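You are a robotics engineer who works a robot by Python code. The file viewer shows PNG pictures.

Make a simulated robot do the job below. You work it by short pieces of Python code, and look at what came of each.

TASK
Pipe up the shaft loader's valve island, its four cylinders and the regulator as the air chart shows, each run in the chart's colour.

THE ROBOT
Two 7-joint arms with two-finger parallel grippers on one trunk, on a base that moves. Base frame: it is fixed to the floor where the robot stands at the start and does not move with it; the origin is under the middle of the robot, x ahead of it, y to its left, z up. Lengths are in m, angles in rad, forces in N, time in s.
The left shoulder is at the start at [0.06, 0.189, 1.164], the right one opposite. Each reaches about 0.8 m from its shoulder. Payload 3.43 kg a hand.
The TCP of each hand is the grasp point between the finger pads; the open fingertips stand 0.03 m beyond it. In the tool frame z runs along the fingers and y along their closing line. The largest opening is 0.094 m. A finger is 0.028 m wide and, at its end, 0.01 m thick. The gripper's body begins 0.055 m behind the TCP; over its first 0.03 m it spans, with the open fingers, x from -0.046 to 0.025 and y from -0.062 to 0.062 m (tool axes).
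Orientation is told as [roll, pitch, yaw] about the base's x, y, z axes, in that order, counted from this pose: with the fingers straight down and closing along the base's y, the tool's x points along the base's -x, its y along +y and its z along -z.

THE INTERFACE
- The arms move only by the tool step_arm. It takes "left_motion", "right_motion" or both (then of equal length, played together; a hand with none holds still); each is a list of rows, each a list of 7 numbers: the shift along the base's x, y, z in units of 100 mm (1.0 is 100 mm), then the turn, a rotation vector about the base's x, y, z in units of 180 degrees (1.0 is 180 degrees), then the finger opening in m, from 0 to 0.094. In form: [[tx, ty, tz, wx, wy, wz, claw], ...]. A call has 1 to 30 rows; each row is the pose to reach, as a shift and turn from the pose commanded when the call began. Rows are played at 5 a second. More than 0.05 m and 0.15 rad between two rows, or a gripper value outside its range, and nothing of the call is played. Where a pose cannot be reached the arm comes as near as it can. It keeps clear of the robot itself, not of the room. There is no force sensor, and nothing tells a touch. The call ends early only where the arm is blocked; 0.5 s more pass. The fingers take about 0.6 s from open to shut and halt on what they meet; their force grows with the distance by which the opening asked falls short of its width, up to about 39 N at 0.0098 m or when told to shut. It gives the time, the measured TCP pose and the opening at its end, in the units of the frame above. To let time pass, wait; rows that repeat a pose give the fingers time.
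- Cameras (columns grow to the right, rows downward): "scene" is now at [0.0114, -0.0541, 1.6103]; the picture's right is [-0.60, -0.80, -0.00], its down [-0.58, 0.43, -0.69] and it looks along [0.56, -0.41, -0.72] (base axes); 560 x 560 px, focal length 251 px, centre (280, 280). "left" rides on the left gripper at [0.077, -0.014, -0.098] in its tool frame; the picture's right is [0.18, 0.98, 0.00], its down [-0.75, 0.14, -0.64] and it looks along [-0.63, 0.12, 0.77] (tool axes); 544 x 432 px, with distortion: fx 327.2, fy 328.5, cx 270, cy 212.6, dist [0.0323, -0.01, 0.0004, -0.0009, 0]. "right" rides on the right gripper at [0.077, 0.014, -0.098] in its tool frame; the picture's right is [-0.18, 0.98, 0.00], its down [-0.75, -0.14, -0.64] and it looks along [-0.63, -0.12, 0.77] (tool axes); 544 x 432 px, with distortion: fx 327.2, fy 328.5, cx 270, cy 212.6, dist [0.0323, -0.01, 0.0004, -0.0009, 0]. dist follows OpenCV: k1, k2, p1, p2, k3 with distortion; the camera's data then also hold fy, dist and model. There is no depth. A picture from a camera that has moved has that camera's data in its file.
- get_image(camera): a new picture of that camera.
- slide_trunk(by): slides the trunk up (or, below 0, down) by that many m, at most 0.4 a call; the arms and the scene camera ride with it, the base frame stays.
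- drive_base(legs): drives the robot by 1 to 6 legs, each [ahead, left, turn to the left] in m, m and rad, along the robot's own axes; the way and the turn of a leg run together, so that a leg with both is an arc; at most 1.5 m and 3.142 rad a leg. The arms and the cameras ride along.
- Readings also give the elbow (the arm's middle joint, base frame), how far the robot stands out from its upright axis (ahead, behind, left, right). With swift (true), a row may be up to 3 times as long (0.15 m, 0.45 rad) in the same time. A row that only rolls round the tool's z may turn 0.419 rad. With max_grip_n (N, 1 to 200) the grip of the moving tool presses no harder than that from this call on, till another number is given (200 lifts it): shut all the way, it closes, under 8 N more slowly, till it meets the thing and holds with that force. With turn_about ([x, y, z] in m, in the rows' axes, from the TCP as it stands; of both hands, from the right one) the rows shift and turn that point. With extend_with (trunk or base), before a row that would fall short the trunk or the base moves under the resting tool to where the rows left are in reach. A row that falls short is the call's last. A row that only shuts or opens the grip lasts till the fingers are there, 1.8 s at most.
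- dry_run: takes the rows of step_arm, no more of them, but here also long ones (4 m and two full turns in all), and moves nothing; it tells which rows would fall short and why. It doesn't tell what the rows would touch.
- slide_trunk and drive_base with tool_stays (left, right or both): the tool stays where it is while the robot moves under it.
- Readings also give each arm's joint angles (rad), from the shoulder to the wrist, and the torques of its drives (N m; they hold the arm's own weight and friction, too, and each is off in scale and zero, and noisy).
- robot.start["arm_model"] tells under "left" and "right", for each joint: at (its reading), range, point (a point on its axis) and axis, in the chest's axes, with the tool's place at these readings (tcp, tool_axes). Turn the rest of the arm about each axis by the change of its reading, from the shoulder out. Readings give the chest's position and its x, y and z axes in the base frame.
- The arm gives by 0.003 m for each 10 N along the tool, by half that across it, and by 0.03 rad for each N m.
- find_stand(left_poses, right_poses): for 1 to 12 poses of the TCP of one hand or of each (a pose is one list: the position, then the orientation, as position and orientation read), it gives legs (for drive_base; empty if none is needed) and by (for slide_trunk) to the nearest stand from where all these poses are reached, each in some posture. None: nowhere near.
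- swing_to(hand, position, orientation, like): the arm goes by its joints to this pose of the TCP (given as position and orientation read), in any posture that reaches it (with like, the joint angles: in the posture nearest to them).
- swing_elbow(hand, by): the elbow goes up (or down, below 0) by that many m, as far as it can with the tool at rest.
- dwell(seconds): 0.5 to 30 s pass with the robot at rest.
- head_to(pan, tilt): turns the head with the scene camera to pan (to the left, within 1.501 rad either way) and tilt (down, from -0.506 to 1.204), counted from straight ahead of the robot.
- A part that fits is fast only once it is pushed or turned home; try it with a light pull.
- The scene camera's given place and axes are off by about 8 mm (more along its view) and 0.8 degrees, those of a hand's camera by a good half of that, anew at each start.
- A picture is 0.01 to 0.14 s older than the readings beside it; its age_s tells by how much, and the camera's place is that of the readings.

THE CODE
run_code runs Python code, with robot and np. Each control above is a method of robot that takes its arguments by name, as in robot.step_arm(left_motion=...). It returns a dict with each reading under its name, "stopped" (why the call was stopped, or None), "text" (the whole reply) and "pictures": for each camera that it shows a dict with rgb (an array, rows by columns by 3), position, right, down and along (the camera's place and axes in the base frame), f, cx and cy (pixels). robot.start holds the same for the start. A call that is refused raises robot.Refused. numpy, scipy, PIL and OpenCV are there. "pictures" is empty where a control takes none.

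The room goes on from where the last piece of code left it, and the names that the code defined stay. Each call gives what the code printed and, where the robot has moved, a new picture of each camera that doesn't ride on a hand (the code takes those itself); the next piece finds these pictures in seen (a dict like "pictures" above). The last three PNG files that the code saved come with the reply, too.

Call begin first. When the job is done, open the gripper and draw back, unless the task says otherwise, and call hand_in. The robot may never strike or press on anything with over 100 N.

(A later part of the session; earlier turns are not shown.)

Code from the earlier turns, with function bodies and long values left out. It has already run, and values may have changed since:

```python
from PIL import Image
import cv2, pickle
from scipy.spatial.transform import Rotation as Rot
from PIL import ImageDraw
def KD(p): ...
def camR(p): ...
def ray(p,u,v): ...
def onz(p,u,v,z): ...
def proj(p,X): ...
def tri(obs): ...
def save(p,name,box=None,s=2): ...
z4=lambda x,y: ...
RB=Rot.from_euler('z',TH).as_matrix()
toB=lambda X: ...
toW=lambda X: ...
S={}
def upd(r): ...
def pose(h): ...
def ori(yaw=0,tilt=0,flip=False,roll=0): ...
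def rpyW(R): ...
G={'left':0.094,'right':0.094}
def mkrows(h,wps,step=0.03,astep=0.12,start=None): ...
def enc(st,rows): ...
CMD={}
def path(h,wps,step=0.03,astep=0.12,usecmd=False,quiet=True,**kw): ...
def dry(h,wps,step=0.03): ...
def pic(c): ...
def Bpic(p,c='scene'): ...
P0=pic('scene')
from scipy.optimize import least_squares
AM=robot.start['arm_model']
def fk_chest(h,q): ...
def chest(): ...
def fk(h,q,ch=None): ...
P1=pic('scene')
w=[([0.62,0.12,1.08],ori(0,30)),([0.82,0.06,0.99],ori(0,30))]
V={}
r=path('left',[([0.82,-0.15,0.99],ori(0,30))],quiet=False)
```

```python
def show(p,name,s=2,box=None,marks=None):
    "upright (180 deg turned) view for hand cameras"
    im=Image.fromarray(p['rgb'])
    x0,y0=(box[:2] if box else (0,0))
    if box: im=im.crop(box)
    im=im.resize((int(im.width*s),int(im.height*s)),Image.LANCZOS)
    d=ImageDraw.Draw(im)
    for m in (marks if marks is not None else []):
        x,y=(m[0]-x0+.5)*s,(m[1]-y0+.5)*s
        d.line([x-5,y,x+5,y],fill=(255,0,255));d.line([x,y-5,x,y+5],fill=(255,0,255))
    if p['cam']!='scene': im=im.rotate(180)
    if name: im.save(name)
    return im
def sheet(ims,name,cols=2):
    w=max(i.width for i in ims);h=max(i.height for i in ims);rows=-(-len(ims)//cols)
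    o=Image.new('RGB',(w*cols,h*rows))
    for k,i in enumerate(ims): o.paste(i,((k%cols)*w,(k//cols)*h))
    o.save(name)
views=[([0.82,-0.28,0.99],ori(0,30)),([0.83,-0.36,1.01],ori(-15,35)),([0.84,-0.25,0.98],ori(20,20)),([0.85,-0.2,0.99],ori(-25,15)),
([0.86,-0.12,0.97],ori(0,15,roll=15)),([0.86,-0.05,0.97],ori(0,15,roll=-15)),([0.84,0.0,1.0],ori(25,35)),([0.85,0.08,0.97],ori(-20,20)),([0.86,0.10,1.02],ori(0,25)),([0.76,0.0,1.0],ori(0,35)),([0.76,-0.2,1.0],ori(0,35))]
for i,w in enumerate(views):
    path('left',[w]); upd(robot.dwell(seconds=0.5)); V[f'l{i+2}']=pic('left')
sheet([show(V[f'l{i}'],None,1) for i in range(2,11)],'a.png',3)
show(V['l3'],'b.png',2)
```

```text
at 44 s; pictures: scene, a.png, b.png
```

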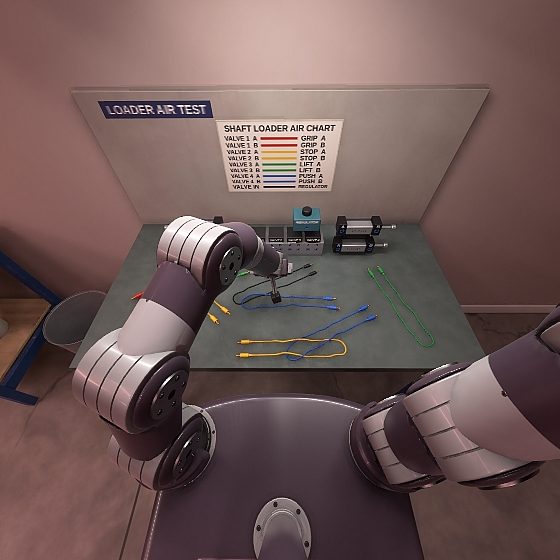

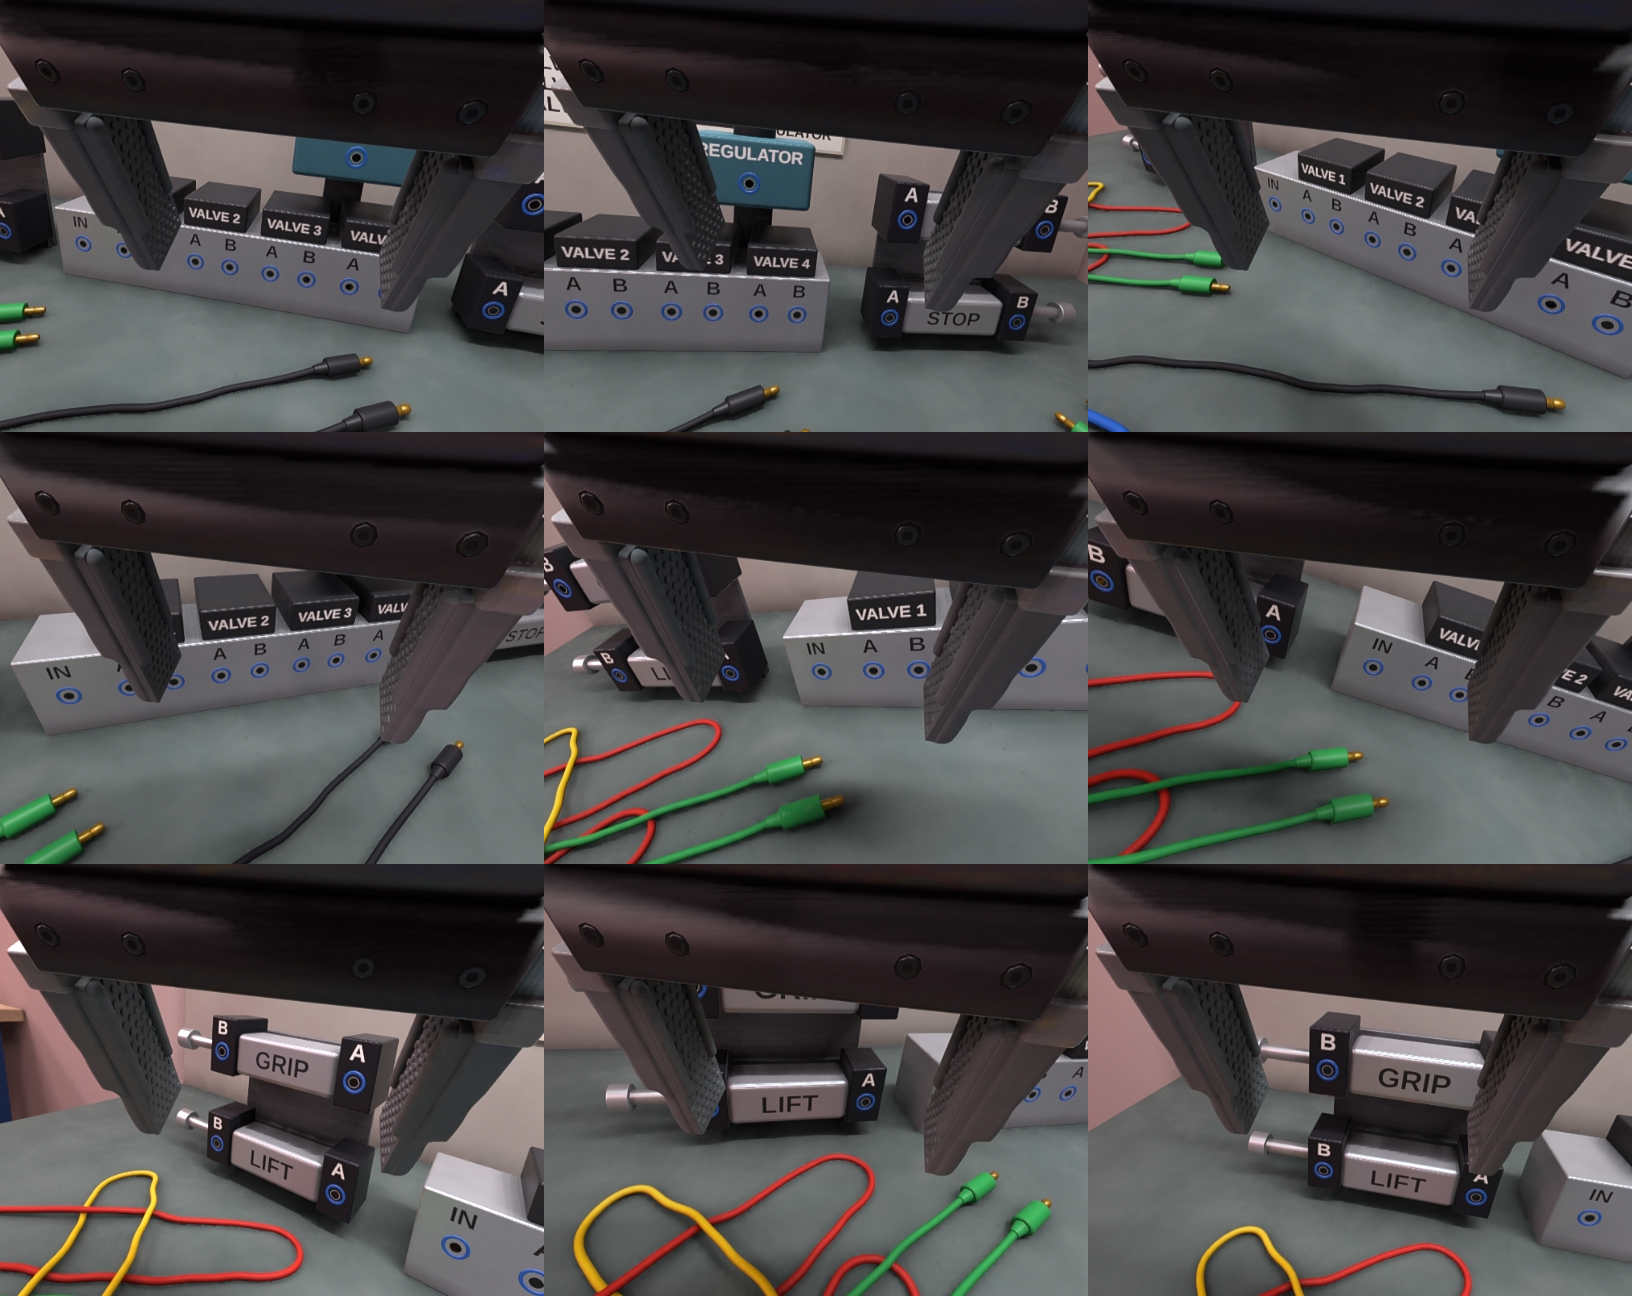

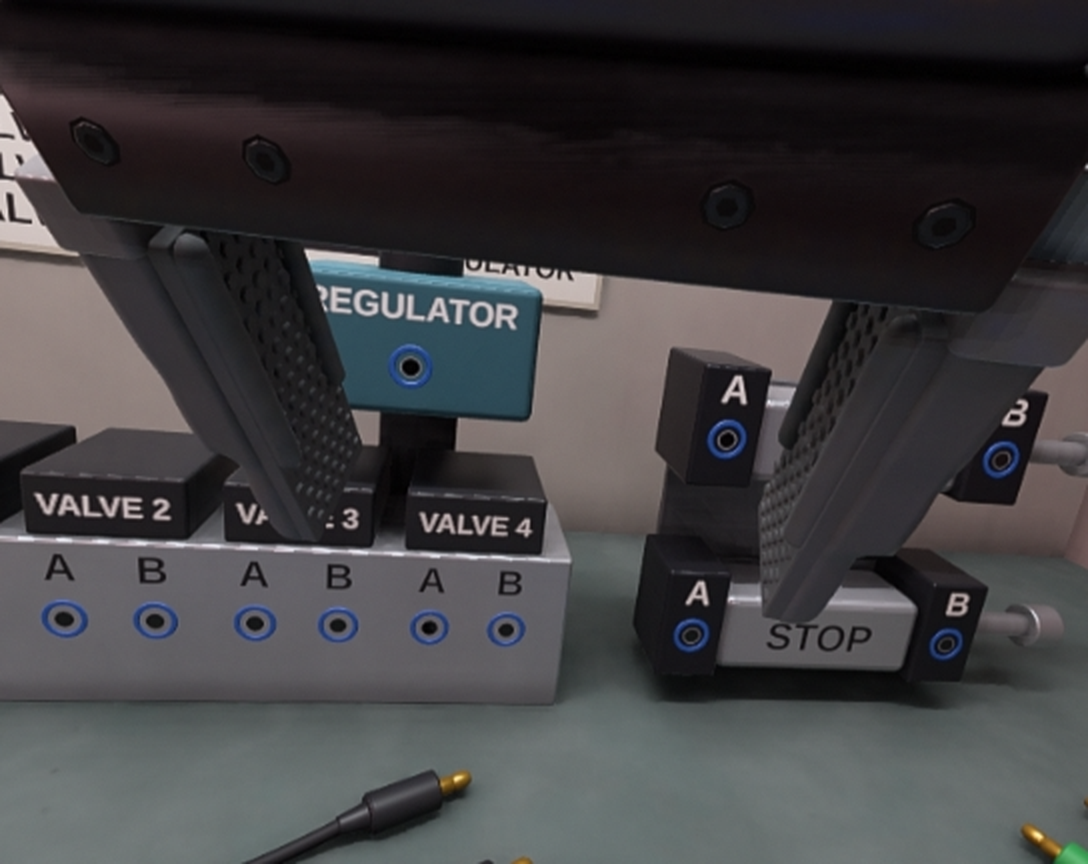

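```python
PARK={'left':([0.52,0.16,1.10],ori(20,10)),'right':([0.52,-0.63,1.10],ori(-20,10))}
path('left',[([0.68,-0.05,1.08],ori(0,25)),PARK['left']],step=0.04)
path('right',[([0.6,-0.6,1.09],ori(0,25)),([0.82,-0.53,0.99],ori(0,30))],step=0.04)
V['r0']=pic('right')
views=[([0.86,-0.57,1.02],ori(0,25)),([0.85,-0.55,0.97],ori(20,20)),([0.84,-0.47,1.0],ori(-25,35)),([0.86,-0.42,0.97],ori(0,15,roll=15)),([0.86,-0.35,0.97],ori(0,15,roll=-15)),([0.82,-0.33,1.0],ori(0,35)),([0.85,-0.27,0.99],ori(25,15)),([0.84,-0.22,0.98],ori(-20,20)),([0.83,-0.11,1.01],ori(15,35)),([0.82,-0.19,0.99],ori(0,30)),([0.76,-0.27,1.0],ori(0,35)),([0.76,-0.47,1.0],ori(0,35))]
for i,w in enumerate(views):
    path('right',[w]); upd(robot.dwell(seconds=0.5)); V[f'r{i+1}']=pic('right')
sheet([show(V[f'r{i}'],None,1) for i in range(0,12)],'a.png',3)
```

```text
left at [ 0.6924 -0.0699  1.0673] err mm [ 172.4 -229.9  -32.7] deg [  3.3 -16.2 -19.6] gap 0.094
at 76 s; pictures: scene, a.png
```

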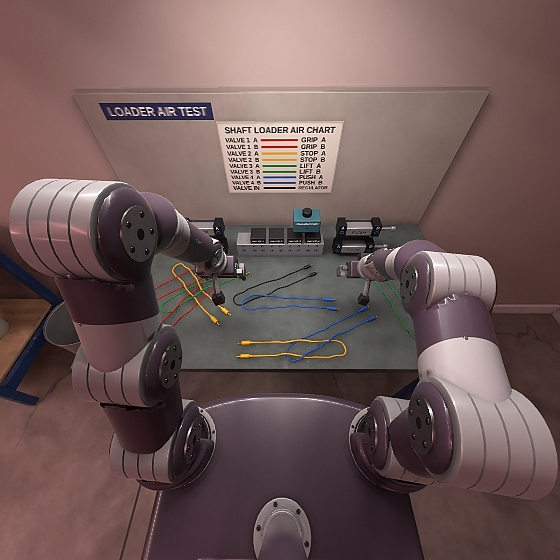

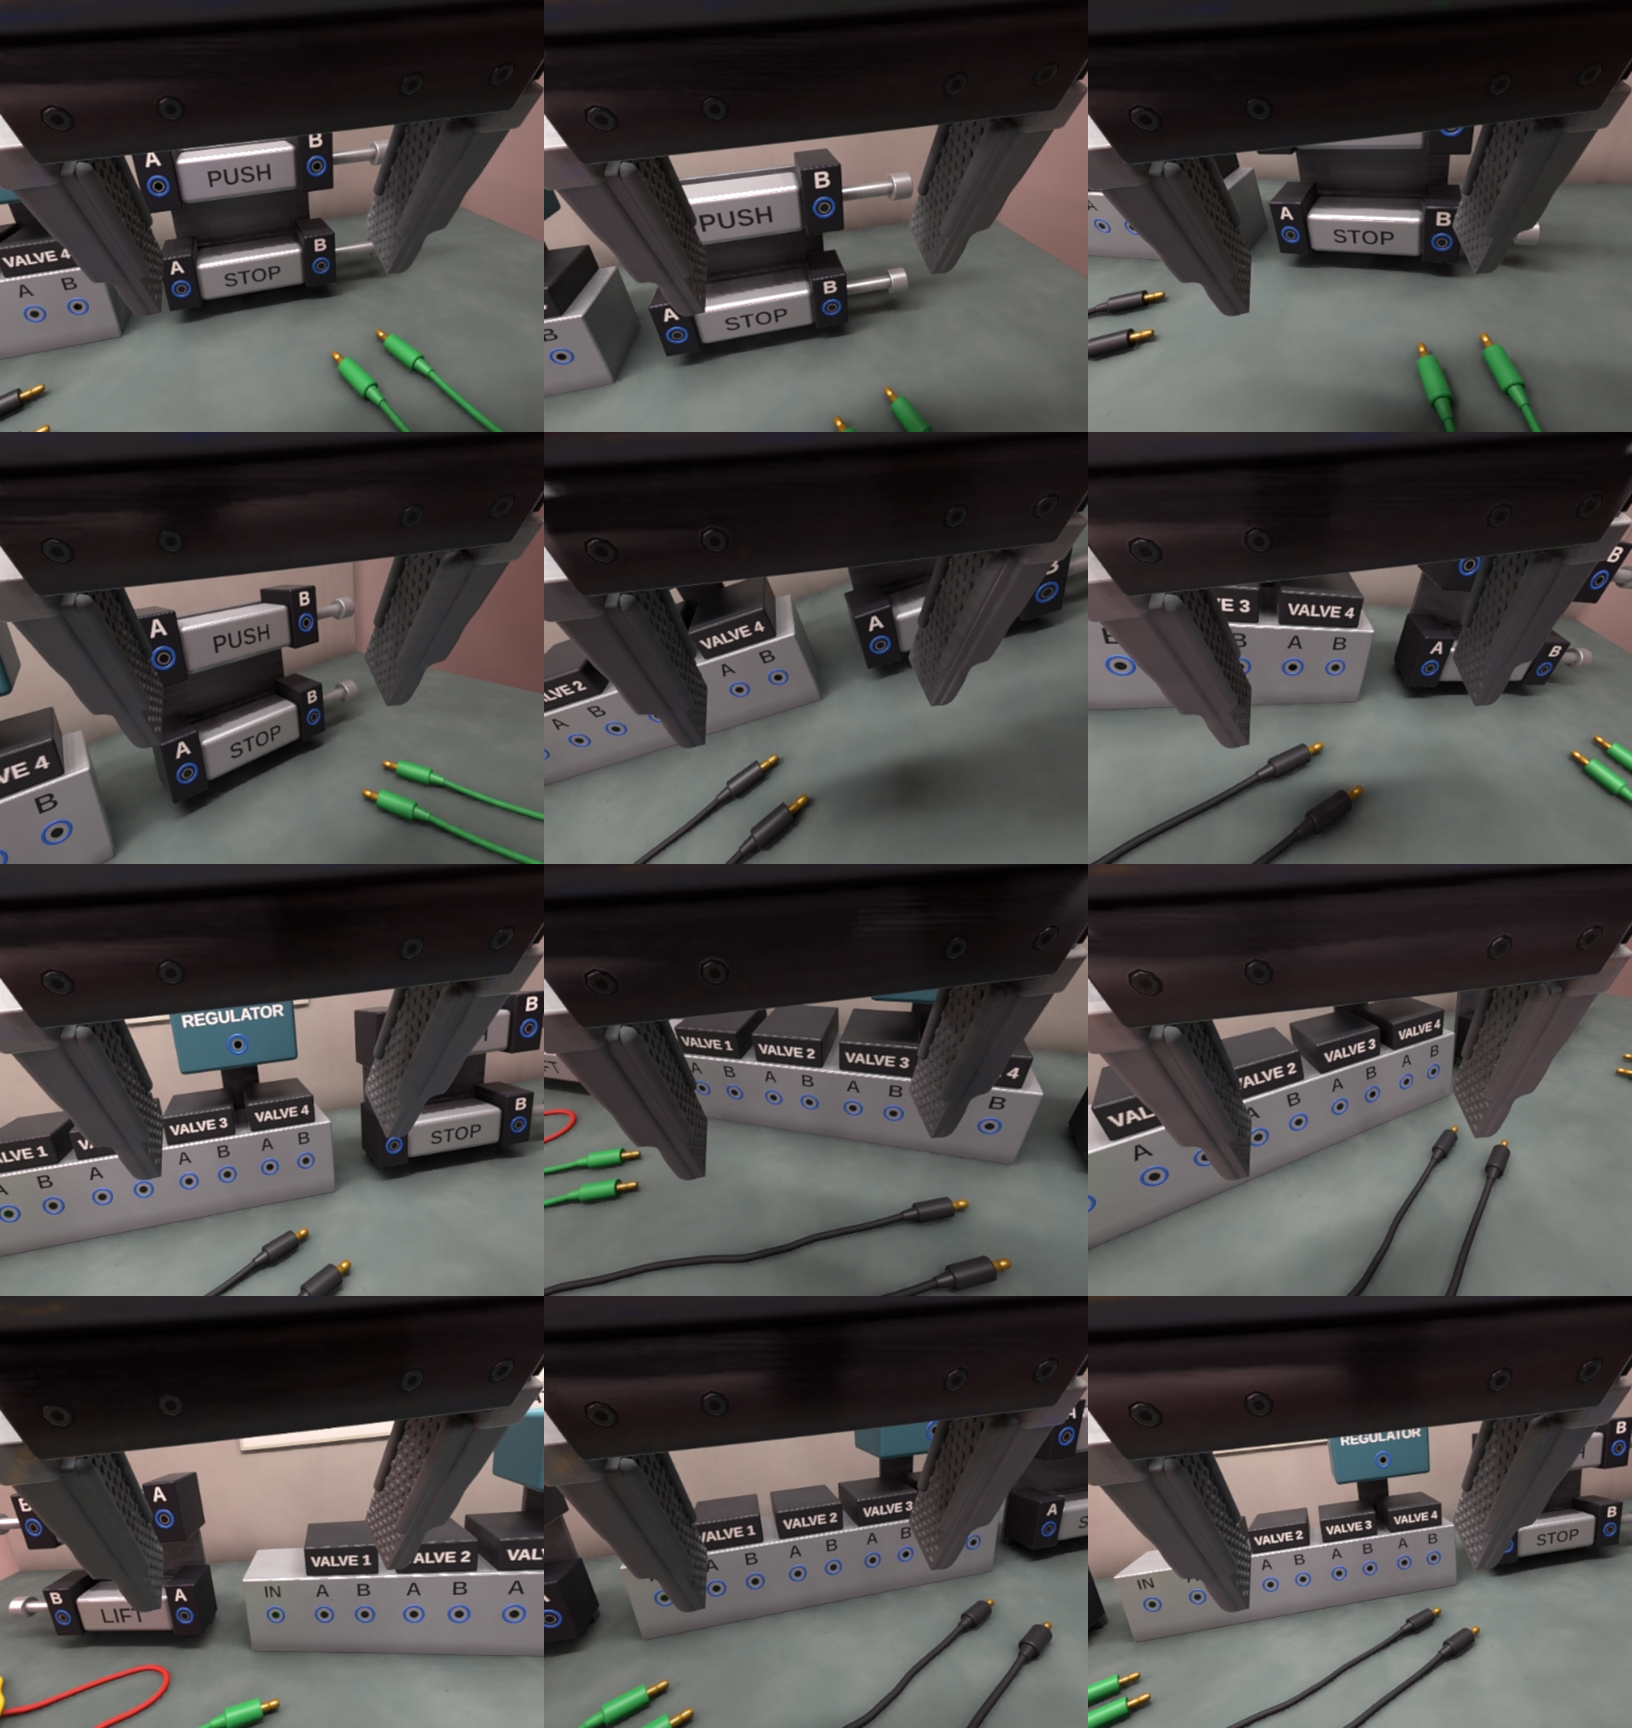

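```python
class Short(Exception): pass
def path(h,wps,step=0.03,astep=0.12,usecmd=False,quiet=True,tol=0.005,**kw):
    st,rows=mkrows(h,wps,step,astep,CMD.get(h) if usecmd else None)
    while rows:
        ch,rows=rows[:30],rows[30:]
        r=upd(robot.step_arm(**{h+'_motion':enc(st,ch)},**kw))
        G[h]=ch[-1][2]; st=ch[-1][:2]; CMD[h]=st
        p,R=pose(h)
        e=p-st[0]; ea=np.degrees(Rot.from_matrix(R@st[1].T).as_rotvec())
        odd=[l for l in r['text'].split('\n') if 'reach' in l or 'block' in l or 'short' in l]
        if r['stopped'] or np.linalg.norm(e)>tol or np.linalg.norm(ea)>3:
            CMD[h]=pose(h)
            raise Short(f"{h} stopped={r['stopped']} at {p} err {np.round(e*1000,1)} {np.round(ea,1)} {odd} q={S[h+'_joint angles']}")
        if odd: print(odd)
    if not quiet: print(h,'at',p,'err mm',np.round(e*1000,1),'deg',np.round(ea,1),'gap',S[h+'_finger_gap'])
    return r
print(S['left_joint angles'],pose('left')[0]); print(dry('left',[([0.68,-0.05,1.08],ori(0,25)),PARK['left']]))
def rings(p):
    im=p['rgb'].astype(float); b=(im[...,2]-im[...,1])/(im.sum(2)/3+25)
    b=np.minimum(b,(im[...,2]-im[...,0])/(im.sum(2)/3+25))
    bs=cv2.resize(b,None,fx=4,fy=4,interpolation=cv2.INTER_CUBIC)
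    m=(bs>0.2).astype(np.uint8)
    cs,hi=cv2.findContours(m,cv2.RETR_CCOMP,cv2.CHAIN_APPROX_NONE);out=[]
    for c,h in zip(cs,hi[0] if hi is not None else []):
        if h[3]>=0 or h[2]<0 or len(c)<80: continue
        (x,y),(a,bb),an=cv2.fitEllipse(c)
        ar=cv2.contourArea(c)
        if abs(ar/(np.pi*a*bb/4)-1)>0.03 or max(a,bb)>260: continue
        out.append(((x+.5)/4-.5,(y+.5)/4-.5,a/4,bb/4))
    return out
for k,p in V.items():
    p['rings']=rings(p)
    s=[]
    for u,v,a,b in p['rings']:
        o,d=ray(p,u,v);X=o+d*(0.961-o[0])/d[0];s.append(np.round(X[1:],3))
    print(k,*s)
```

```text
[-0.08, 0.408, -0.169, 2.32, 2.803, -0.129, -2.735] [ 0.6914 -0.0701  1.0681]
left hand would fall short: row 1, 2 (row 1: joint 5 at its end (1 is at the shoulder); short by 0.024 m and 0.035 rad; another posture of the arm reaches the last pose; with extend_with the robot looks for a place from which the rows are in reach)
l0 [0.136 0.979] [0.01  0.979] [0.136 0.886] [0.01  0.887] [-0.074  0.887] [-0.115  0.888]
l1 [0.13  0.885] [-0.08   0.886] [-0.121  0.887] [-0.154  0.887] [-0.192  0.887] [-0.295  0.888] [-0.332  0.888]
l2 [-0.324  0.998] [-0.084  0.886] [-0.196  0.887] [-0.229  0.887] [-0.267  0.887] [-0.3    0.887] [-0.337  0.888] [-0.453  0.888]
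l3 [-0.326  0.999] [-0.455  0.98 ] [-0.578  0.98 ] [-0.199  0.888] [-0.232  0.888] [-0.27   0.888] [-0.302  0.888] [-0.34   0.888] [-0.372  0.888] [-0.455  0.889] [-0.579  0.89 ]
l4 [-0.086  0.888] [-0.127  0.888] [-0.16   0.888] [-0.197  0.889] [-0.23   0.889] [-0.267  0.889] [-0.337  0.889] [-0.369  0.89 ]
l5 [-0.33   0.891] [-0.294  0.89 ] [-0.261  0.89 ] [-0.224  0.89 ] [-0.192  0.89 ] [-0.081  0.889]
l6 [0.128 0.979] [-0.155  0.889] [-0.122  0.889] [-0.081  0.888] [0.003 0.888] [0.129 0.887]
l7 [0.134 0.887] [0.008 0.888] [-0.075  0.888] [-0.116  0.888] [-0.217  0.888] [-0.254  0.889] [-0.286  0.889]
l8 [0.133 0.979] [0.007 0.979] [0.132 0.887] [0.007 0.888] [-0.077  0.888]
l9 [-0.178  0.89 ] [0.014 0.889]
l10 [0.138 0.981] [0.138 0.889] [0.014 0.89 ] [-0.069  0.891]
l11 [0.01  0.977] [0.01  0.884] [-0.075  0.885] [-0.15   0.885] [-0.187  0.885] [-0.22   0.886]
l12 [0.132 0.884] [0.005 0.884] [-0.08   0.885] [-0.122  0.885] [-0.155  0.885] [-0.193  0.885] [-0.226  0.885] [-0.264  0.886] [-0.368  0.886]
r0 [-0.587  0.982] [-0.461  0.982] [-0.586  0.89 ] [-0.461  0.89 ] [-0.377  0.89 ] [-0.344  0.89 ]
r1 [-0.586  0.982] [-0.586  0.891] [-0.461  0.891] [-0.377  0.891]
r2 [-0.275  0.889] [-0.462  0.889] [-0.587  0.889]
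r3 [-0.582  0.981] [-0.457  0.981] [-0.582  0.889] [-0.456  0.889] [-0.372  0.889]
r4 [-0.582  0.89 ] [-0.458  0.89 ] [-0.375  0.89 ] [-0.342  0.89 ] [-0.235  0.89 ] [-0.202  0.89 ]
r5 [-0.575  0.982] [-0.369  0.891] [-0.229  0.891] [-0.336  0.891] [-0.451  0.892] [-0.575  0.892]
r6 [-0.581  0.979] [-0.323  0.999] [-0.58   0.887] [-0.454  0.887] [-0.37   0.887] [-0.337  0.887] [-0.299  0.887] [-0.266  0.887] [-0.228  0.888] [-0.195  0.888] [-0.157  0.888]
r7 [-0.159  0.891] [-0.196  0.891] [-0.229  0.891] [-0.267  0.891] [-0.299  0.891] [-0.369  0.891]
r8 [-0.365  0.889] [-0.332  0.889] [-0.294  0.889] [-0.261  0.889] [-0.224  0.889] [-0.12   0.889]
r9 [0.006 0.98 ] [0.133 0.98 ] [-0.079  0.887] [-0.121  0.887] [-0.154  0.887] [-0.192  0.888] [-0.225  0.888] [-0.263  0.888] [0.005 0.887] [0.132 0.887]
r10 [-0.449  0.979] [-0.449  0.888] [-0.365  0.888] [-0.294  0.888] [-0.261  0.888] [-0.224  0.888] [-0.191  0.888] [-0.153  0.888] [-0.12   0.888]
r11 [-0.582  0.98 ] [-0.323  1.   ] [-0.581  0.888] [-0.37   0.888] [-0.337  0.888] [-0.299  0.888] [-0.265  0.888] [-0.227  0.888] [-0.194  0.888] [-0.123  0.888] [-0.081  0.888]
r12 [-0.586  0.98 ] [-0.46  0.98] [-0.586  0.888] [-0.459  0.888] [-0.304  0.888] [-0.271  0.888] [-0.233  0.888]
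at 76 s; pictures: scene
```

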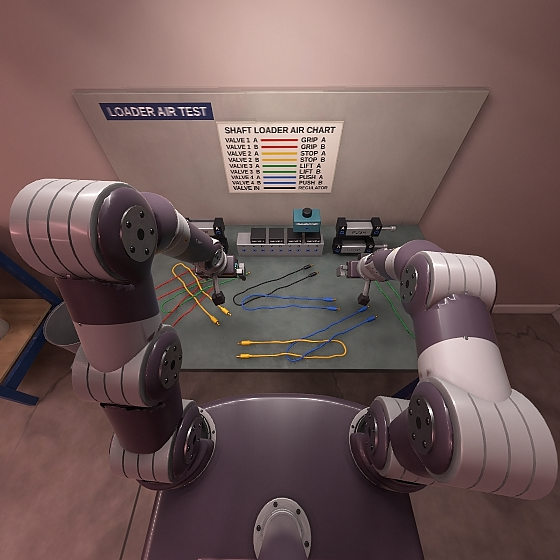

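```python
P_init={'IN':(-0.080,.888),'1A':(-0.121,.888),'1B':(-0.154,.888),'2A':(-0.193,.888),'2B':(-0.226,.888),'3A':(-0.264,.888),'3B':(-0.297,.888),'4A':(-0.336,.888),'4B':(-0.369,.888),
'REG':(-0.324,.999),'GRIPA':(0.008,.98),'GRIPB':(0.134,.98),'LIFTA':(0.008,.888),'LIFTB':(0.134,.888),'PUSHA':(-0.456,.98),'PUSHB':(-0.582,.98),'STOPA':(-0.456,.888),'STOPB':(-0.582,.888)}
names=list(P_init)
obs=[]
for k,p in V.items():
    for u,v,a,b in p['rings']:
        o,d=ray(p,u,v);X=o+d*(0.961-o[0])/d[0]
        ds=[np.linalg.norm(X[1:]-P_init[n]) for n in names]; j=int(np.argmin(ds))
        if ds[j]<0.016: obs.append((k,j,u,v))
print(len(obs))
# nominal mount in the tool frame
for h,k in (('left','l0'),('right','r0')):
    ms=[(p['R'].T@(p['position']-p['tcp']),p['R'].T@camR(p)) for kk,p in V.items() if p['cam']==h]
    print(h,np.mean([m[0] for m in ms],0),np.std([m[0] for m in ms],0),np.std([m[1] for m in ms],0).max())
NOM={h:(np.mean([p['R'].T@(p['position']-p['tcp']) for p in V.values() if p['cam']==h],0),Rot.from_matrix([p['R'].T@camR(p) for p in V.values() if p['cam']==h]).mean().as_matrix()) for h in('left','right')}
def corr(p,c):
    q=dict(p);R=camR(p)
    q['position']=p['position']+R@c[:3];R2=R@Rot.from_rotvec(c[3:6]).as_matrix()
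    q['right'],q['down'],q['along']=R2.T
    return q
keys=list(V)
def res(x,perview=False):
    c={'left':x[:6],'right':x[6:12]};X=x[12:12+54].reshape(-1,3);out=[]
    for i,k in enumerate(keys):
        p=corr(V[k],c[V[k]['cam']])
        if perview: p=corr(p,x[66+6*i:72+6*i])
        o=[ob for ob in obs if ob[0]==k]
        out.append((proj(p,X[[ob[1] for ob in o]])-[ob[2:] for ob in o]).ravel()/0.15)
    if perview: out.append((x[66:].reshape(-1,6)/[4e-4,4e-4,4e-4,1.2e-3,1.2e-3,1.2e-3]).ravel())
    return np.concatenate(out)
x0=np.r_[np.zeros(12),np.array([[0.961,*P_init[n]] for n in names]).ravel()]
s1=least_squares(res,x0,x_scale=1e-3);print('rms',np.sqrt(np.mean(s1.fun**2))*.15,s1.x[:12])
s2=least_squares(res,np.r_[s1.x,np.zeros(6*len(keys))],kwargs={'perview':True},x_scale=1e-3,max_nfev=15)
print('rms',np.sqrt(np.mean(s2.fun[:2*len(obs)]**2))*.15,s2.x[:12]);print(s2.x[66:].reshape(-1,6).std(0)*1000)
for n,a,b in zip(names,s1.x[12:].reshape(-1,3),s2.x[12:66].reshape(-1,3)): print(n,a,b)
```

```text
175
left [ 0.0775 -0.0156 -0.0973] [0.0007 0.0009 0.0007] 0.001154703144635562
right [ 0.0769  0.0147 -0.0987] [0.0006 0.0007 0.0008] 0.0016691066297281167
rms 0.6271011307906521 [ 0.0008 -0.0022 -0.0003 -0.0045 -0.0032  0.0012 -0.0009 -0.0007  0.0029  0.0034  0.0004 -0.0026]
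rms 0.05587501339516062 [ 0.0006 -0.0027 -0.     -0.0042 -0.0023  0.0022 -0.0007 -0.0019  0.0031  0.0022  0.0002 -0.0016]
[0.3246 0.3451 0.4375 0.8613 0.8602 0.7853]
IN [ 0.9699 -0.0774  0.8806] [ 0.9695 -0.0772  0.8802]
1A [ 0.9692 -0.1204  0.8811] [ 0.9697 -0.1201  0.8802]
1B [ 0.9697 -0.1542  0.8809] [ 0.9698 -0.1541  0.8803]
2A [ 0.9704 -0.1932  0.8807] [ 0.9699 -0.193   0.8803]
2B [ 0.9708 -0.2272  0.8805] [ 0.97   -0.227   0.8803]
3A [ 0.9706 -0.2661  0.8807] [ 0.9701 -0.2659  0.8803]
3B [ 0.9714 -0.3002  0.8804] [ 0.9701 -0.2998  0.8804]
4A [ 0.9705 -0.3391  0.8812] [ 0.9702 -0.3387  0.8805]
4B [ 0.9702 -0.3728  0.8814] [ 0.9703 -0.3725  0.8804]
REG [ 0.9699 -0.325   0.9961] [ 0.97   -0.3246  0.9952]
GRIPA [0.9696 0.0093 0.9757] [0.9692 0.0097 0.9753]
GRIPB [0.9697 0.1401 0.9756] [0.969  0.1398 0.9752]
LIFTA [0.9701 0.0097 0.8803] [0.9693 0.0097 0.8803]
LIFTB [0.9695 0.14   0.8801] [0.9689 0.1397 0.8802]
PUSHA [ 0.9722 -0.4601  0.9761] [ 0.9701 -0.4592  0.9753]
PUSHB [ 0.9705 -0.5887  0.9767] [ 0.9705 -0.5885  0.9754]
STOPA [ 0.9704 -0.4594  0.8815] [ 0.9703 -0.4592  0.8806]
STOPB [ 0.9701 -0.5883  0.8821] [ 0.9706 -0.5885  0.8808]
at 76 s; pictures: none, as the robot has not moved
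```

```python
CAL={'left':s2.x[:6].copy(),'right':s2.x[6:12].copy()}
PORT={n:x for n,x in zip(names,s2.x[12:66].reshape(-1,3))}
VC={k:corr(corr(V[k],CAL[V[k]['cam']]),s2.x[66+6*i:72+6*i]) for i,k in enumerate(keys)}
def grid(p,box,s=8,name=None,marks=None,lines=None):
    "raw orientation crop with pixel ticks"
    im=Image.fromarray(p['rgb']).crop(box);im=im.resize((im.width*s,im.height*s),Image.BICUBIC);d=ImageDraw.Draw(im)
    for u in range(-(-box[0]//10)*10,box[2],10): x=(u-box[0]+.5)*s;d.line([x,0,x,6],fill='white');d.text((x+2,6),str(u),fill='white')
    for v in range(-(-box[1]//10)*10,box[3],10): y=(v-box[1]+.5)*s;d.line([0,y,6,y],fill='white');d.text((8,y-5),str(v),fill='white')
    for m in (marks if marks is not None else []):
        x,y=(m[0]-box[0]+.5)*s,(m[1]-box[1]+.5)*s;d.ellipse([x-1.5,y-1.5,x+1.5,y+1.5],fill=(255,0,255))
    for L in (lines or []):
        d.line([((m[0]-box[0]+.5)*s,(m[1]-box[1]+.5)*s) for m in L],fill=(0,255,255))
    if name: im.save(name)
    return im
sheet([grid(V['l1'],(325,25,435,115),7),grid(V['l6'],(235,25,345,115),7),grid(V['l7'],(235,25,345,115),7),grid(V['l5'],(435,0,544,90),7)],'a.png')
```

```text
at 76 s; pictures: a.png
```

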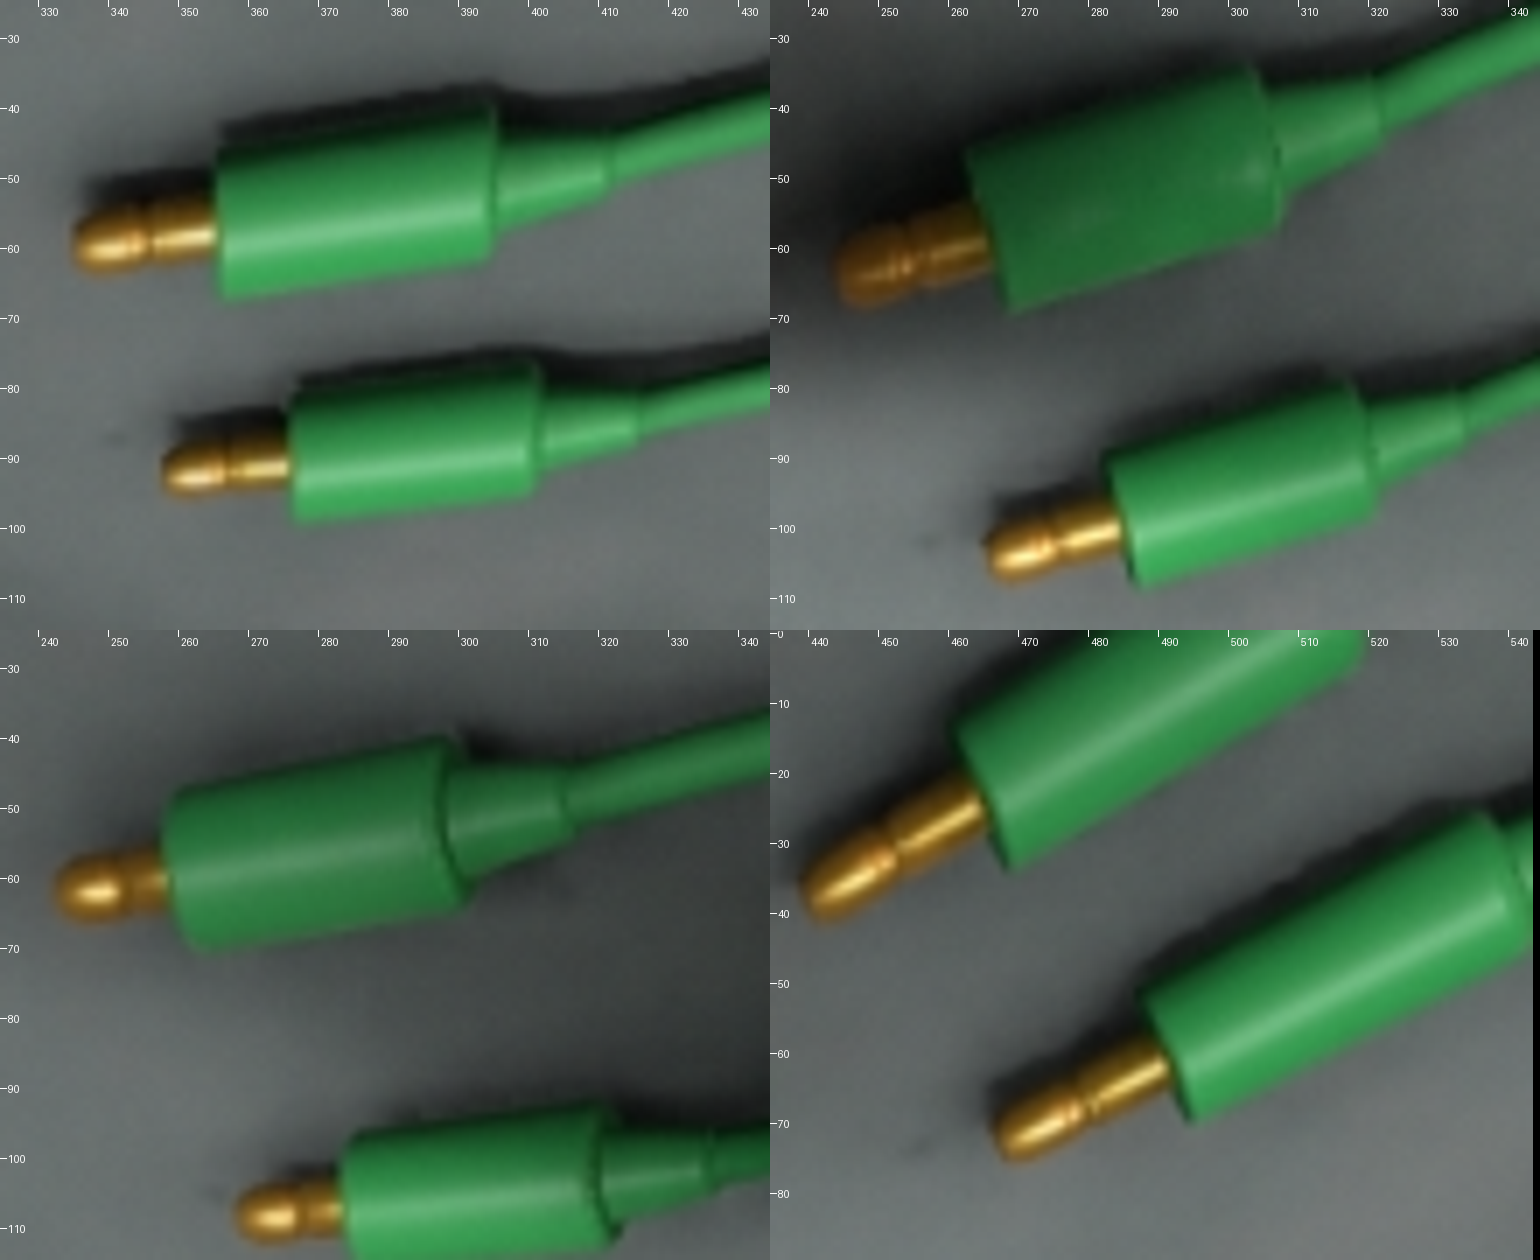

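```python
tip,e=tri([(VC['l1'],347.5,92.3),(VC['l6'],264.8,104.7),(VC['l7'],267.7,108.5),(VC['l5'],466.5,73)]);print(tip,e)
fr,e=tri([(VC['l1'],366,90.3),(VC['l6'],284.5,99),(VC['l5'],491,60.7)]);print(fr,e)
bk,e=tri([(VC['l1'],401.3,86),(VC['l6'],319.7,88.5),(VC['l7'],322.5,102)]);print(bk,e)
bt,e=tri([(VC['l1'],415.5,84.3),(VC['l6'],333.5,84),(VC['l7'],336,100.5)]);print(bt,e)
print(np.linalg.norm(tip-fr),np.linalg.norm(fr-bk),np.linalg.norm(bk-bt))
def width(p,X,a,b):
    o,d1=ray(p,*a);o,d2=ray(p,*b);return np.linalg.norm(d1-d2)*np.linalg.norm(X-o)
print('barrel',width(VC['l1'],fr,(366,81),(367,99)),'pin',width(VC['l1'],fr,(355,87),(355.5,95.3)),'tube',width(VC['l1'],bt,(425,79),(425.7,85)))
# island bottom corner / top corner
print(tri([(VC['l1'],357.5,134.5),(VC['l0'],144.5,101)]), tri([(VC['l1'],357,202),(VC['l6'],543-(784-544),431-(638-432))]))
# ring size
for k in('l7','r4'):
  for u,v,a,b in V[k]['rings']:
    o,d=ray(VC[k],u,v);X=o+d*(0.97-o[0])/d[0];print(k,b/327*((X-o)@VC[k]['along']))
o,d=ray(VC['l1'],357.5,134.5);print(o+d*(0.97-o[0])/d[0]);o,d=ray(VC['l1'],357,202);print(o+d*(0.97-o[0])/d[0])
o,d=ray(VC['l1'],296.5,222);print(o+d*(0.974-o[0])/d[0])
sheet([grid(V['l7'],(200,140,330,240),6),grid(V['r3'],(330,60,430,240),5)],'a.png')
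```

```text
[ 0.9082 -0.0857  0.8475] [array([-0.3,  0. ]), array([ 0.2, -0. ]), array([ 0.1, -0.3]), array([0.1, 0.3])]
[ 0.9021 -0.0726  0.8478] [array([-0.,  0.]), array([-0.1,  0.1]), array([ 0.2, -0.1])]
[ 0.8913 -0.0487  0.8473] [array([ 0.3, -0.2]), array([-0. , -0.1]), array([-0.3,  0.5])]
[ 0.8863 -0.0403  0.8484] [array([ 0.2, -0. ]), array([-0.1,  0.1]), array([-0., -0.])]
0.014469916049777301 0.026216138795394035 0.009855484173567991
barrel 0.013404392115978757 pin 0.0062398098448309385 tube 0.004294727246188848
(array([ 0.9705, -0.0502,  0.8408]), [array([ 0. , -0.1]), array([-0. ,  0.1])]) (array([ 0.9678, -0.0528,  0.9148]), [array([-0.8, -0.4]), array([1. , 0.2])])
l7 0.022902559296103867
l7 0.01935577012737627
l7 0.017244217129384946
l7 0.01781351957264066
l7 0.01955266073858816
l7 0.02031525765510785
l7 0.020856562545117852
r4 0.022494225427212203
r4 0.019815301918110304
r4 0.017324079507156843
r4 0.017920563042193412
r4 0.01955415766227236
r4 0.020247292225816556
[ 0.97   -0.0504  0.8413]
[ 0.97   -0.0511  0.9141]
[ 0.974  -0.1063  0.94  ]
at 76 s; pictures: a.png
```

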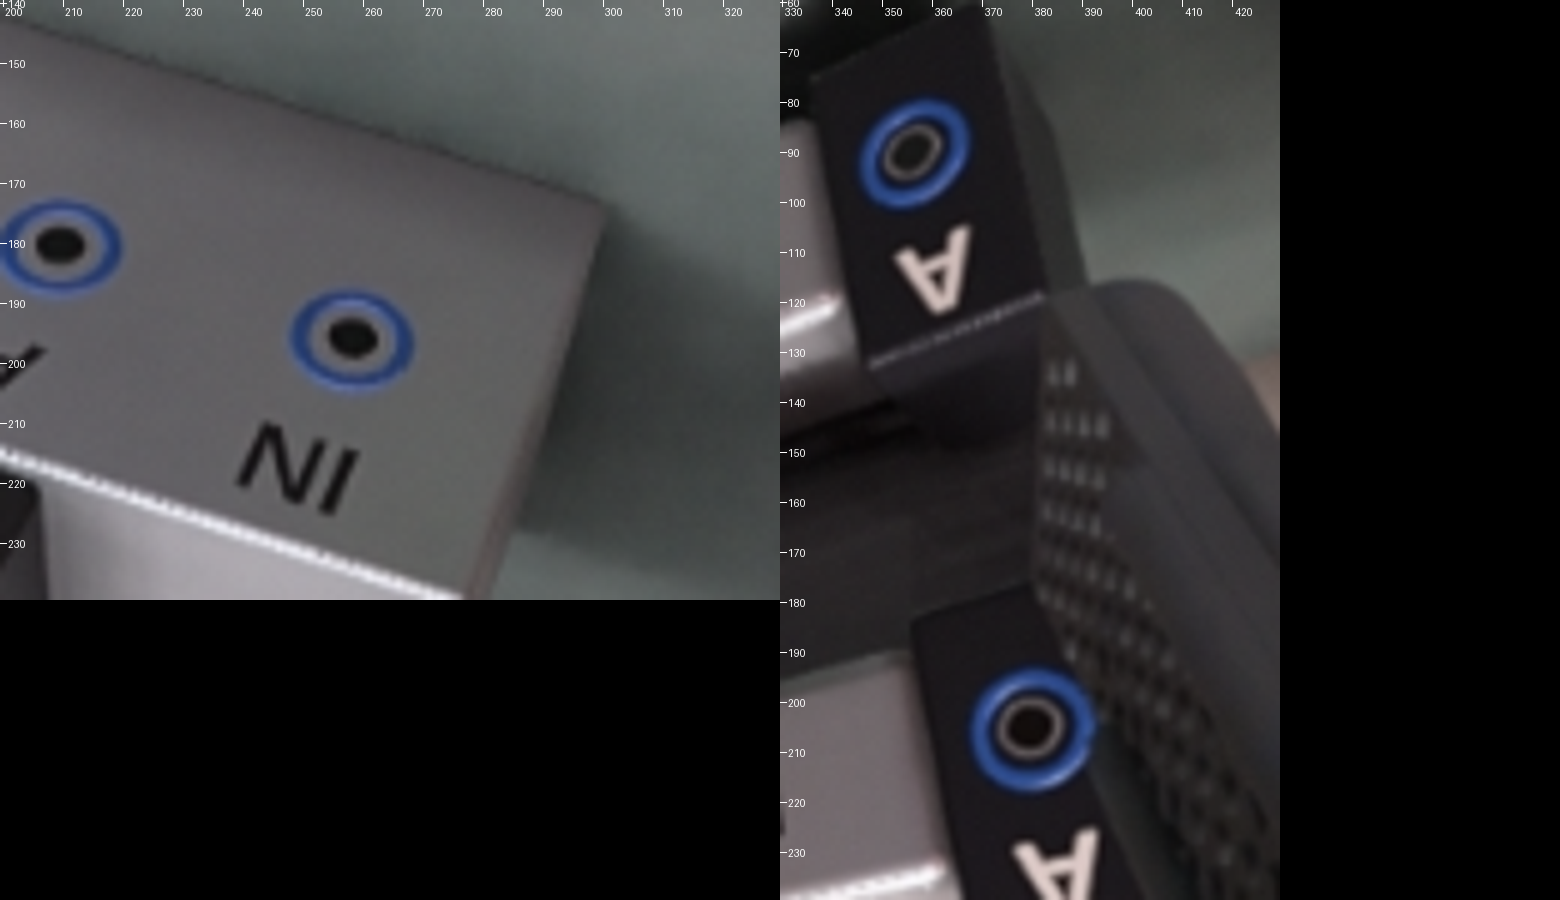

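```python
ZT=0.8407; ZP=0.8476
z0=lambda x,y:(x/4+100-.375,y/4+130-.375)
# scene-camera correction from ports seen in P0
so=[('IN',591,550),('1A',628,550),('1B',658,550),('2A',692,550),('2B',722,550),('3A',757,550),('3B',787,550),('4A',821,550),('4B',852,550),('REG',814,466),('GRIPA',498,482),('GRIPB',380,482),('LIFTA',512,550),('LIFTB',401,550),('PUSHA',940,482),('PUSHB',1059,482),('STOPA',929,550),('STOPB',1042,550)]
f=lambda c:np.r_[(proj(corr(P0,c),[PORT[n] for n,_,_ in so])-[z0(x,y) for _,x,y in so]).ravel()/0.3,(proj(corr(P0,c),[[0.9082,-0.0857,0.8475]])[0]-z0(594,608))/0.3,c/np.array([.005,.005,.008,.01,.01,.01])]
ss=least_squares(f,np.zeros(6),x_scale=1e-3);CAL['scene']=ss.x;print(ss.x,np.abs(ss.fun).max())
Pc=corr(P0,CAL['scene'])
pl0={'r1a':((178,719),(224,701)),'r1b':((189,748),(236,727)),'r2a':((191,877),(228,845)),'r2b':((218,902),(256,866)),'y1a':((497,804),(466,770)),'y1b':((541,772),(505,742)),'g1a':((594,608),(553,620)),'g1b':((614,625),(572,637)),'ka':((841,600),(806,612)),'kb':((861,625),(825,637)),'b1a':((928,718),(880,716)),'b1b':((942,750),(890,747)),'b2a':((1048,739),(1008,755)),'b2b':((1079,772),(1036,791)),'y2a':((562,865),(618,863)),'y2b':((559,912),(614,910)),'g2a':((1036,616),(1060,643)),'g2b':((1072,606),(1096,635))}
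PL={}
for k,(a,b) in pl0.items():
    A=onz(Pc,*z0(*a),ZP);B=onz(Pc,*z0(*b),ZP);d=(A-B)/np.linalg.norm(A-B);PL[k]=(A,np.degrees(np.arctan2(d[1],d[0])));print(k,A,round(PL[k][1]))
print([onz(Pc,*uv,ZT) for uv in [(85,369.5),(475,370),(157.5,248),(404.5,248)]])
LIM={h:np.array(AM[h]['range']) for h in AM}
def fast_fk(h):
    m=AM[h];A=np.array(m['axis']);A/=np.linalg.norm(A,axis=1)[:,None];C=np.array(m['point']);at=np.array(m['at']);T=np.array(m['tcp']);TA=np.array(m['tool_axes']).T
    Ks=[np.array([[0,-a[2],a[1]],[a[2],0,-a[0]],[-a[1],a[0],0]]) for a in A];K2=[k@k for k in Ks];I=np.eye(3)
    def f(q):
        R=I;t=np.zeros(3);ax=np.zeros((7,3));pt=np.zeros((7,3))
        for i in range(7):
            ax[i]=R@A[i];pt[i]=R@C[i]+t;d=q[i]-at[i];Ri=I+np.sin(d)*Ks[i]+(1-np.cos(d))*K2[i]
            t=R@(C[i]-Ri@C[i])+t;R=R@Ri
        p=R@T+t;J=np.r_[np.cross(ax,p-pt).T,ax.T]
        return p,R@TA,J,pt
    return f
FF={h:fast_fk(h) for h in AM}
def ik(h,p,R,q0,c,it=60):
    q=np.array(q0,float);lo,hi=LIM[h].T
    for _ in range(it):
        pp,RR,J,_p=FF[h](q);e=np.r_[p-c-pp,0.3*cv2.Rodrigues(R@RR.T)[0].ravel()];J=J.copy();J[3:]*=.3
        if np.linalg.norm(e)<3e-4: return q,True
        act=np.ones(7,bool)
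        for _2 in range(3):
            Ja=J*act;dq=Ja.T@np.linalg.solve(Ja@Ja.T+1e-4*np.eye(6),e)
            bad=((q<=lo+1e-6)&(dq<0))|((q>=hi-1e-6)&(dq>0))
            if not bad.any(): break
            act&=~bad
        q=np.clip(q+dq*min(1,0.3/max(1e-9,abs(dq).max())),lo,hi)
    return q,False
def ikn(h,p,R,c):
    "normal-wrist solution"
    sg=1 if h=='left' else -1
    sh=c+[0.06,0.19*sg,0];a=np.arctan2(*(p-0.205*R[:,2]-sh)[1::-1]);yaw=np.arctan2(-R[0,1],R[1,1])
    j7=(yaw-a+np.pi)%(2*np.pi)-np.pi
    return ik(h,p,R,[a*sg,0.7,0.1,1.6,0,0.6,np.clip(j7*sg,-2.9,2.9)],c)
def grasp_tcp(tip,yaw,tilt):
    R=ori(yaw,tilt);d=np.array([np.cos(np.radians(yaw)),np.sin(np.radians(yaw)),0])
    return tip-0.034*d-0.022*R[:,2],R
for cx,cz in [(0.228,1.164),(0.228,1.27),(0.3,1.27),(0.3,1.33),(0.35,1.33),(0.35,1.40)]:
    c=np.array([cx,-0.235,cz]);print('stand',cx,cz)
    for h in('left','right'):
        o=[]
        for k,(A,y) in PL.items():
            q,ok=ikn(h,*grasp_tcp(A,y,28),c)
            if ok:o.append(f'{k}:{q[4]:.1f},{q[5]:.2f}')
        print(' ',h,*o);o=[]
        for k,X in PORT.items():
            q,ok=ikn(h,*grasp_tcp(X+[0.016,0,0],0,28),c)
            if ok:o.append(f'{k}:{q[4]:.1f},{q[5]:.2f}')
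        print('     ',*o)
```

```text
[ 0.0008  0.0038 -0.0086 -0.007  -0.009  -0.0018] 2.0345701696434544
r1a [0.7471 0.3149 0.8476] 123
r1b [0.7107 0.2895 0.8476] 126
r2a [0.5695 0.2318 0.8476] 148
r2b [0.5456 0.1993 0.8476] 150
y1a [ 0.6468 -0.0215  0.8476] -137
y1b [ 0.6834 -0.0571  0.8476] -132
g1a [ 0.9086 -0.0848  0.8476] -66
g1b [ 0.8818 -0.1094  0.8476] -67
ka [ 0.9224 -0.3603  0.8476] -64
kb [ 0.8827 -0.3789  0.8476] -65
b1a [ 0.7513 -0.4333  0.8476] -93
b1b [ 0.7113 -0.4412  0.8476] -94
b2a [ 0.7252 -0.5464  0.8476] -65
b2b [ 0.6856 -0.5666  0.8476] -64
y2a [ 0.583  -0.0895  0.8476] 93
y2b [ 0.5378 -0.0925  0.8476] 93
g2a [ 0.8973 -0.5724  0.8476] 22
g2b [ 0.9134 -0.6158  0.8476] 18
[array([0.4962, 0.4117, 0.8407]), array([ 0.5016, -0.8654,  0.8407]), array([1.1692, 0.4175, 0.8407]), array([ 1.1709, -0.8716,  0.8407])]
stand 0.228 1.164
  left r2a:-0.6,0.83 r2b:-0.6,0.76 g1b:0.7,0.82 kb:0.5,0.78 b1a:0.7,0.71 b1b:0.8,0.61 b2a:0.5,0.37 b2b:0.4,0.29 y2a:-0.8,0.61 y2b:-0.8,0.55
      IN:-0.1,0.47 1A:-0.1,0.51 1B:-0.2,0.55 2A:-0.2,0.63 2B:-0.2,0.77 GRIPA:0.1,0.61 GRIPB:0.2,0.84 LIFTA:0.1,0.49 LIFTB:0.2,0.77
  right b1a:-0.6,0.88 b1b:-0.7,0.78 b2a:-1.4,0.45 b2b:-1.5,0.42 y2a:1.5,0.42 y2b:1.5,0.40 g2a:0.8,0.50 g2b:0.6,0.59
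      3A:-0.2,0.66 3B:-0.2,0.58 4A:-0.1,0.52 4B:-0.1,0.49 REG:-0.1,0.70 PUSHA:0.1,0.61 PUSHB:0.2,0.79 STOPA:0.1,0.48 STOPB:0.2,0.70
stand 0.228 1.27
  left r2a:-0.6,0.76 r2b:-0.7,0.68 y1a:0.3,0.96 g1b:0.6,0.86 b1a:0.7,0.71 b1b:0.9,0.58 b2a:0.5,0.38 b2b:0.5,0.27 y2a:-0.9,0.54 y2b:-0.8,0.55
      IN:-0.1,0.51 1A:-0.1,0.61 GRIPA:0.1,0.48 LIFTA:0.1,0.53
  right b1a:-0.6,0.83 b1b:-0.7,0.72 b2a:-1.4,0.45 b2b:-1.6,0.42 y2a:1.5,0.42 y2b:1.6,0.40 g2a:0.8,0.49 g2b:0.6,0.65
      4B:-0.1,0.54 REG:-0.2,0.54 PUSHA:0.1,0.47 PUSHB:0.2,0.71 STOPA:0.1,0.52
stand 0.3 1.27
  left r1a:-0.6,0.89 r1b:-0.7,0.77 r2a:-0.9,0.58 r2b:-0.9,0.54 y1a:0.3,0.71 y1b:0.4,0.76 g1a:0.8,0.67 g1b:1.0,0.58 ka:0.7,0.56 kb:0.9,0.42 b1a:1.1,0.49 b1b:1.2,0.44 b2a:0.7,0.19 b2b:0.5,0.15 y2a:-0.7,0.56 y2b:-0.6,0.58
      IN:-0.3,0.09 1A:-0.5,0.14 1B:-0.6,0.18 2A:-0.6,0.23 2B:-0.6,0.30 3A:-0.5,0.39 3B:-0.5,0.50 REG:-0.4,0.59 GRIPA:0.3,0.16 GRIPB:0.5,0.34 LIFTA:0.4,0.12 LIFTB:0.6,0.30
  right ka:-0.6,0.89 kb:-0.8,0.72 b1a:-0.8,0.64 b1b:-0.9,0.57 b2a:-1.6,0.44 b2b:-1.8,0.43 y2a:1.6,0.38 y2b:2.1,0.40 g2a:1.2,0.38 g2b:1.1,0.41
      1B:-0.4,0.56 2A:-0.5,0.41 2B:-0.6,0.32 3A:-0.6,0.25 3B:-0.6,0.20 4A:-0.6,0.15 4B:-0.4,0.11 REG:-0.4,0.23 PUSHA:0.2,0.15 PUSHB:0.5,0.31 STOPA:0.4,0.10 STOPB:0.6,0.27
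stand 0.3 1.33
  left r1b:-0.7,0.80 r2a:-0.9,0.58 r2b:-0.9,0.54 y1a:0.3,0.70 y1b:0.4,0.76 g1a:0.8,0.70 g1b:0.9,0.60 kb:0.8,0.47 b1a:1.0,0.50 b1b:1.2,0.44 b2a:0.6,0.20 b2b:0.4,0.16 y2a:-0.7,0.56 y2b:-0.6,0.58
      IN:-0.3,0.10 1A:-0.5,0.15 1B:-0.6,0.19 2A:-0.6,0.25 2B:-0.5,0.33 3A:-0.4,0.47 REG:-0.5,0.57 GRIPA:0.4,0.13 GRIPB:0.6,0.30 LIFTA:0.4,0.12 LIFTB:0.5,0.33
  right kb:-0.8,0.75 b1a:-0.8,0.64 b1b:-0.9,0.57 b2a:-1.6,0.44 b2b:-1.8,0.43 y2a:1.6,0.38 y2b:2.1,0.41 g2a:1.2,0.39 g2b:1.0,0.43
      2A:-0.4,0.53 2B:-0.5,0.37 3A:-0.6,0.27 3B:-0.6,0.21 4A:-0.5,0.16 4B:-0.4,0.12 REG:-0.5,0.18 PUSHA:0.3,0.11 PUSHB:0.6,0.27 STOPA:0.4,0.10 STOPB:0.6,0.29
stand 0.35 1.33
  left r1a:-0.8,0.73 r1b:-0.9,0.64 r2a:-1.1,0.52 r2b:-1.0,0.53 y1a:0.3,0.69 y1b:0.5,0.61 g1a:1.0,0.56 g1b:1.2,0.51 ka:0.9,0.40 kb:1.1,0.33 b1a:1.3,0.42 b1b:1.4,0.40 b2a:0.5,0.18 b2b:-0.3,-0.08 y2a:-0.6,0.58
      IN:0.3,-0.12 1A:-0.5,0.17 1B:-0.6,0.20 2A:-0.8,0.21 2B:-1.0,0.22 3A:-0.9,0.27 3B:-0.8,0.34 4A:-0.6,0.46 REG:-0.7,0.39 GRIPA:0.4,0.14 GRIPB:1.0,0.22 LIFTA:-0.5,-0.13 LIFTB:1.0,0.23
  right ka:-0.8,0.73 kb:-0.9,0.62 b1a:-1.0,0.55 b1b:-1.0,0.52 b2a:-1.8,0.45 y2a:2.1,0.40 g2a:1.4,0.38 g2b:1.3,0.39
      1A:-0.6,0.50 1B:-0.7,0.37 2A:-0.9,0.28 2B:-1.0,0.24 3A:-0.9,0.21 3B:-0.7,0.21 4A:-0.5,0.18 4B:0.4,-0.13 REG:-0.6,0.17 PUSHA:-0.4,-0.10 PUSHB:1.0,0.20 STOPA:-0.3,-0.12 STOPB:0.9,0.21
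stand 0.35 1.4
  left r1a:-0.6,0.93 r1b:-0.8,0.70 r2a:-1.0,0.54 r2b:-1.0,0.54 y1a:0.3,0.69 y1b:0.5,0.64 g1a:0.9,0.61 g1b:1.1,0.54 kb:0.9,0.38 b1a:1.2,0.44 b1b:1.3,0.41 b2a:0.4,0.23 b2b:-1.0,-0.02 y2a:-0.6,0.58
      IN:0.3,-0.10 1A:-0.4,0.20 1B:-0.6,0.22 2A:-0.6,0.26 2B:-0.8,0.26 3A:-0.7,0.33 REG:-0.8,0.38 GRIPA:-0.5,-0.13 GRIPB:1.0,0.22 LIFTA:-0.5,-0.11 LIFTB:0.8,0.26
  right kb:-0.8,0.67 b1a:-0.9,0.57 b1b:-1.0,0.54 b2a:-1.7,0.45 y2a:2.0,0.38 y2b:2.4,0.42 g2a:1.3,0.39 g2b:1.1,0.41
      2A:-0.7,0.36 2B:-0.8,0.27 3A:-0.7,0.26 3B:-0.6,0.23 4A:-0.5,0.20 4B:0.5,-0.10 REG:-0.6,0.18 PUSHA:-0.4,-0.11 PUSHB:1.0,0.21 STOPA:-0.4,-0.10 STOPB:0.7,0.26
at 76 s; pictures: none, as the robot has not moved
```

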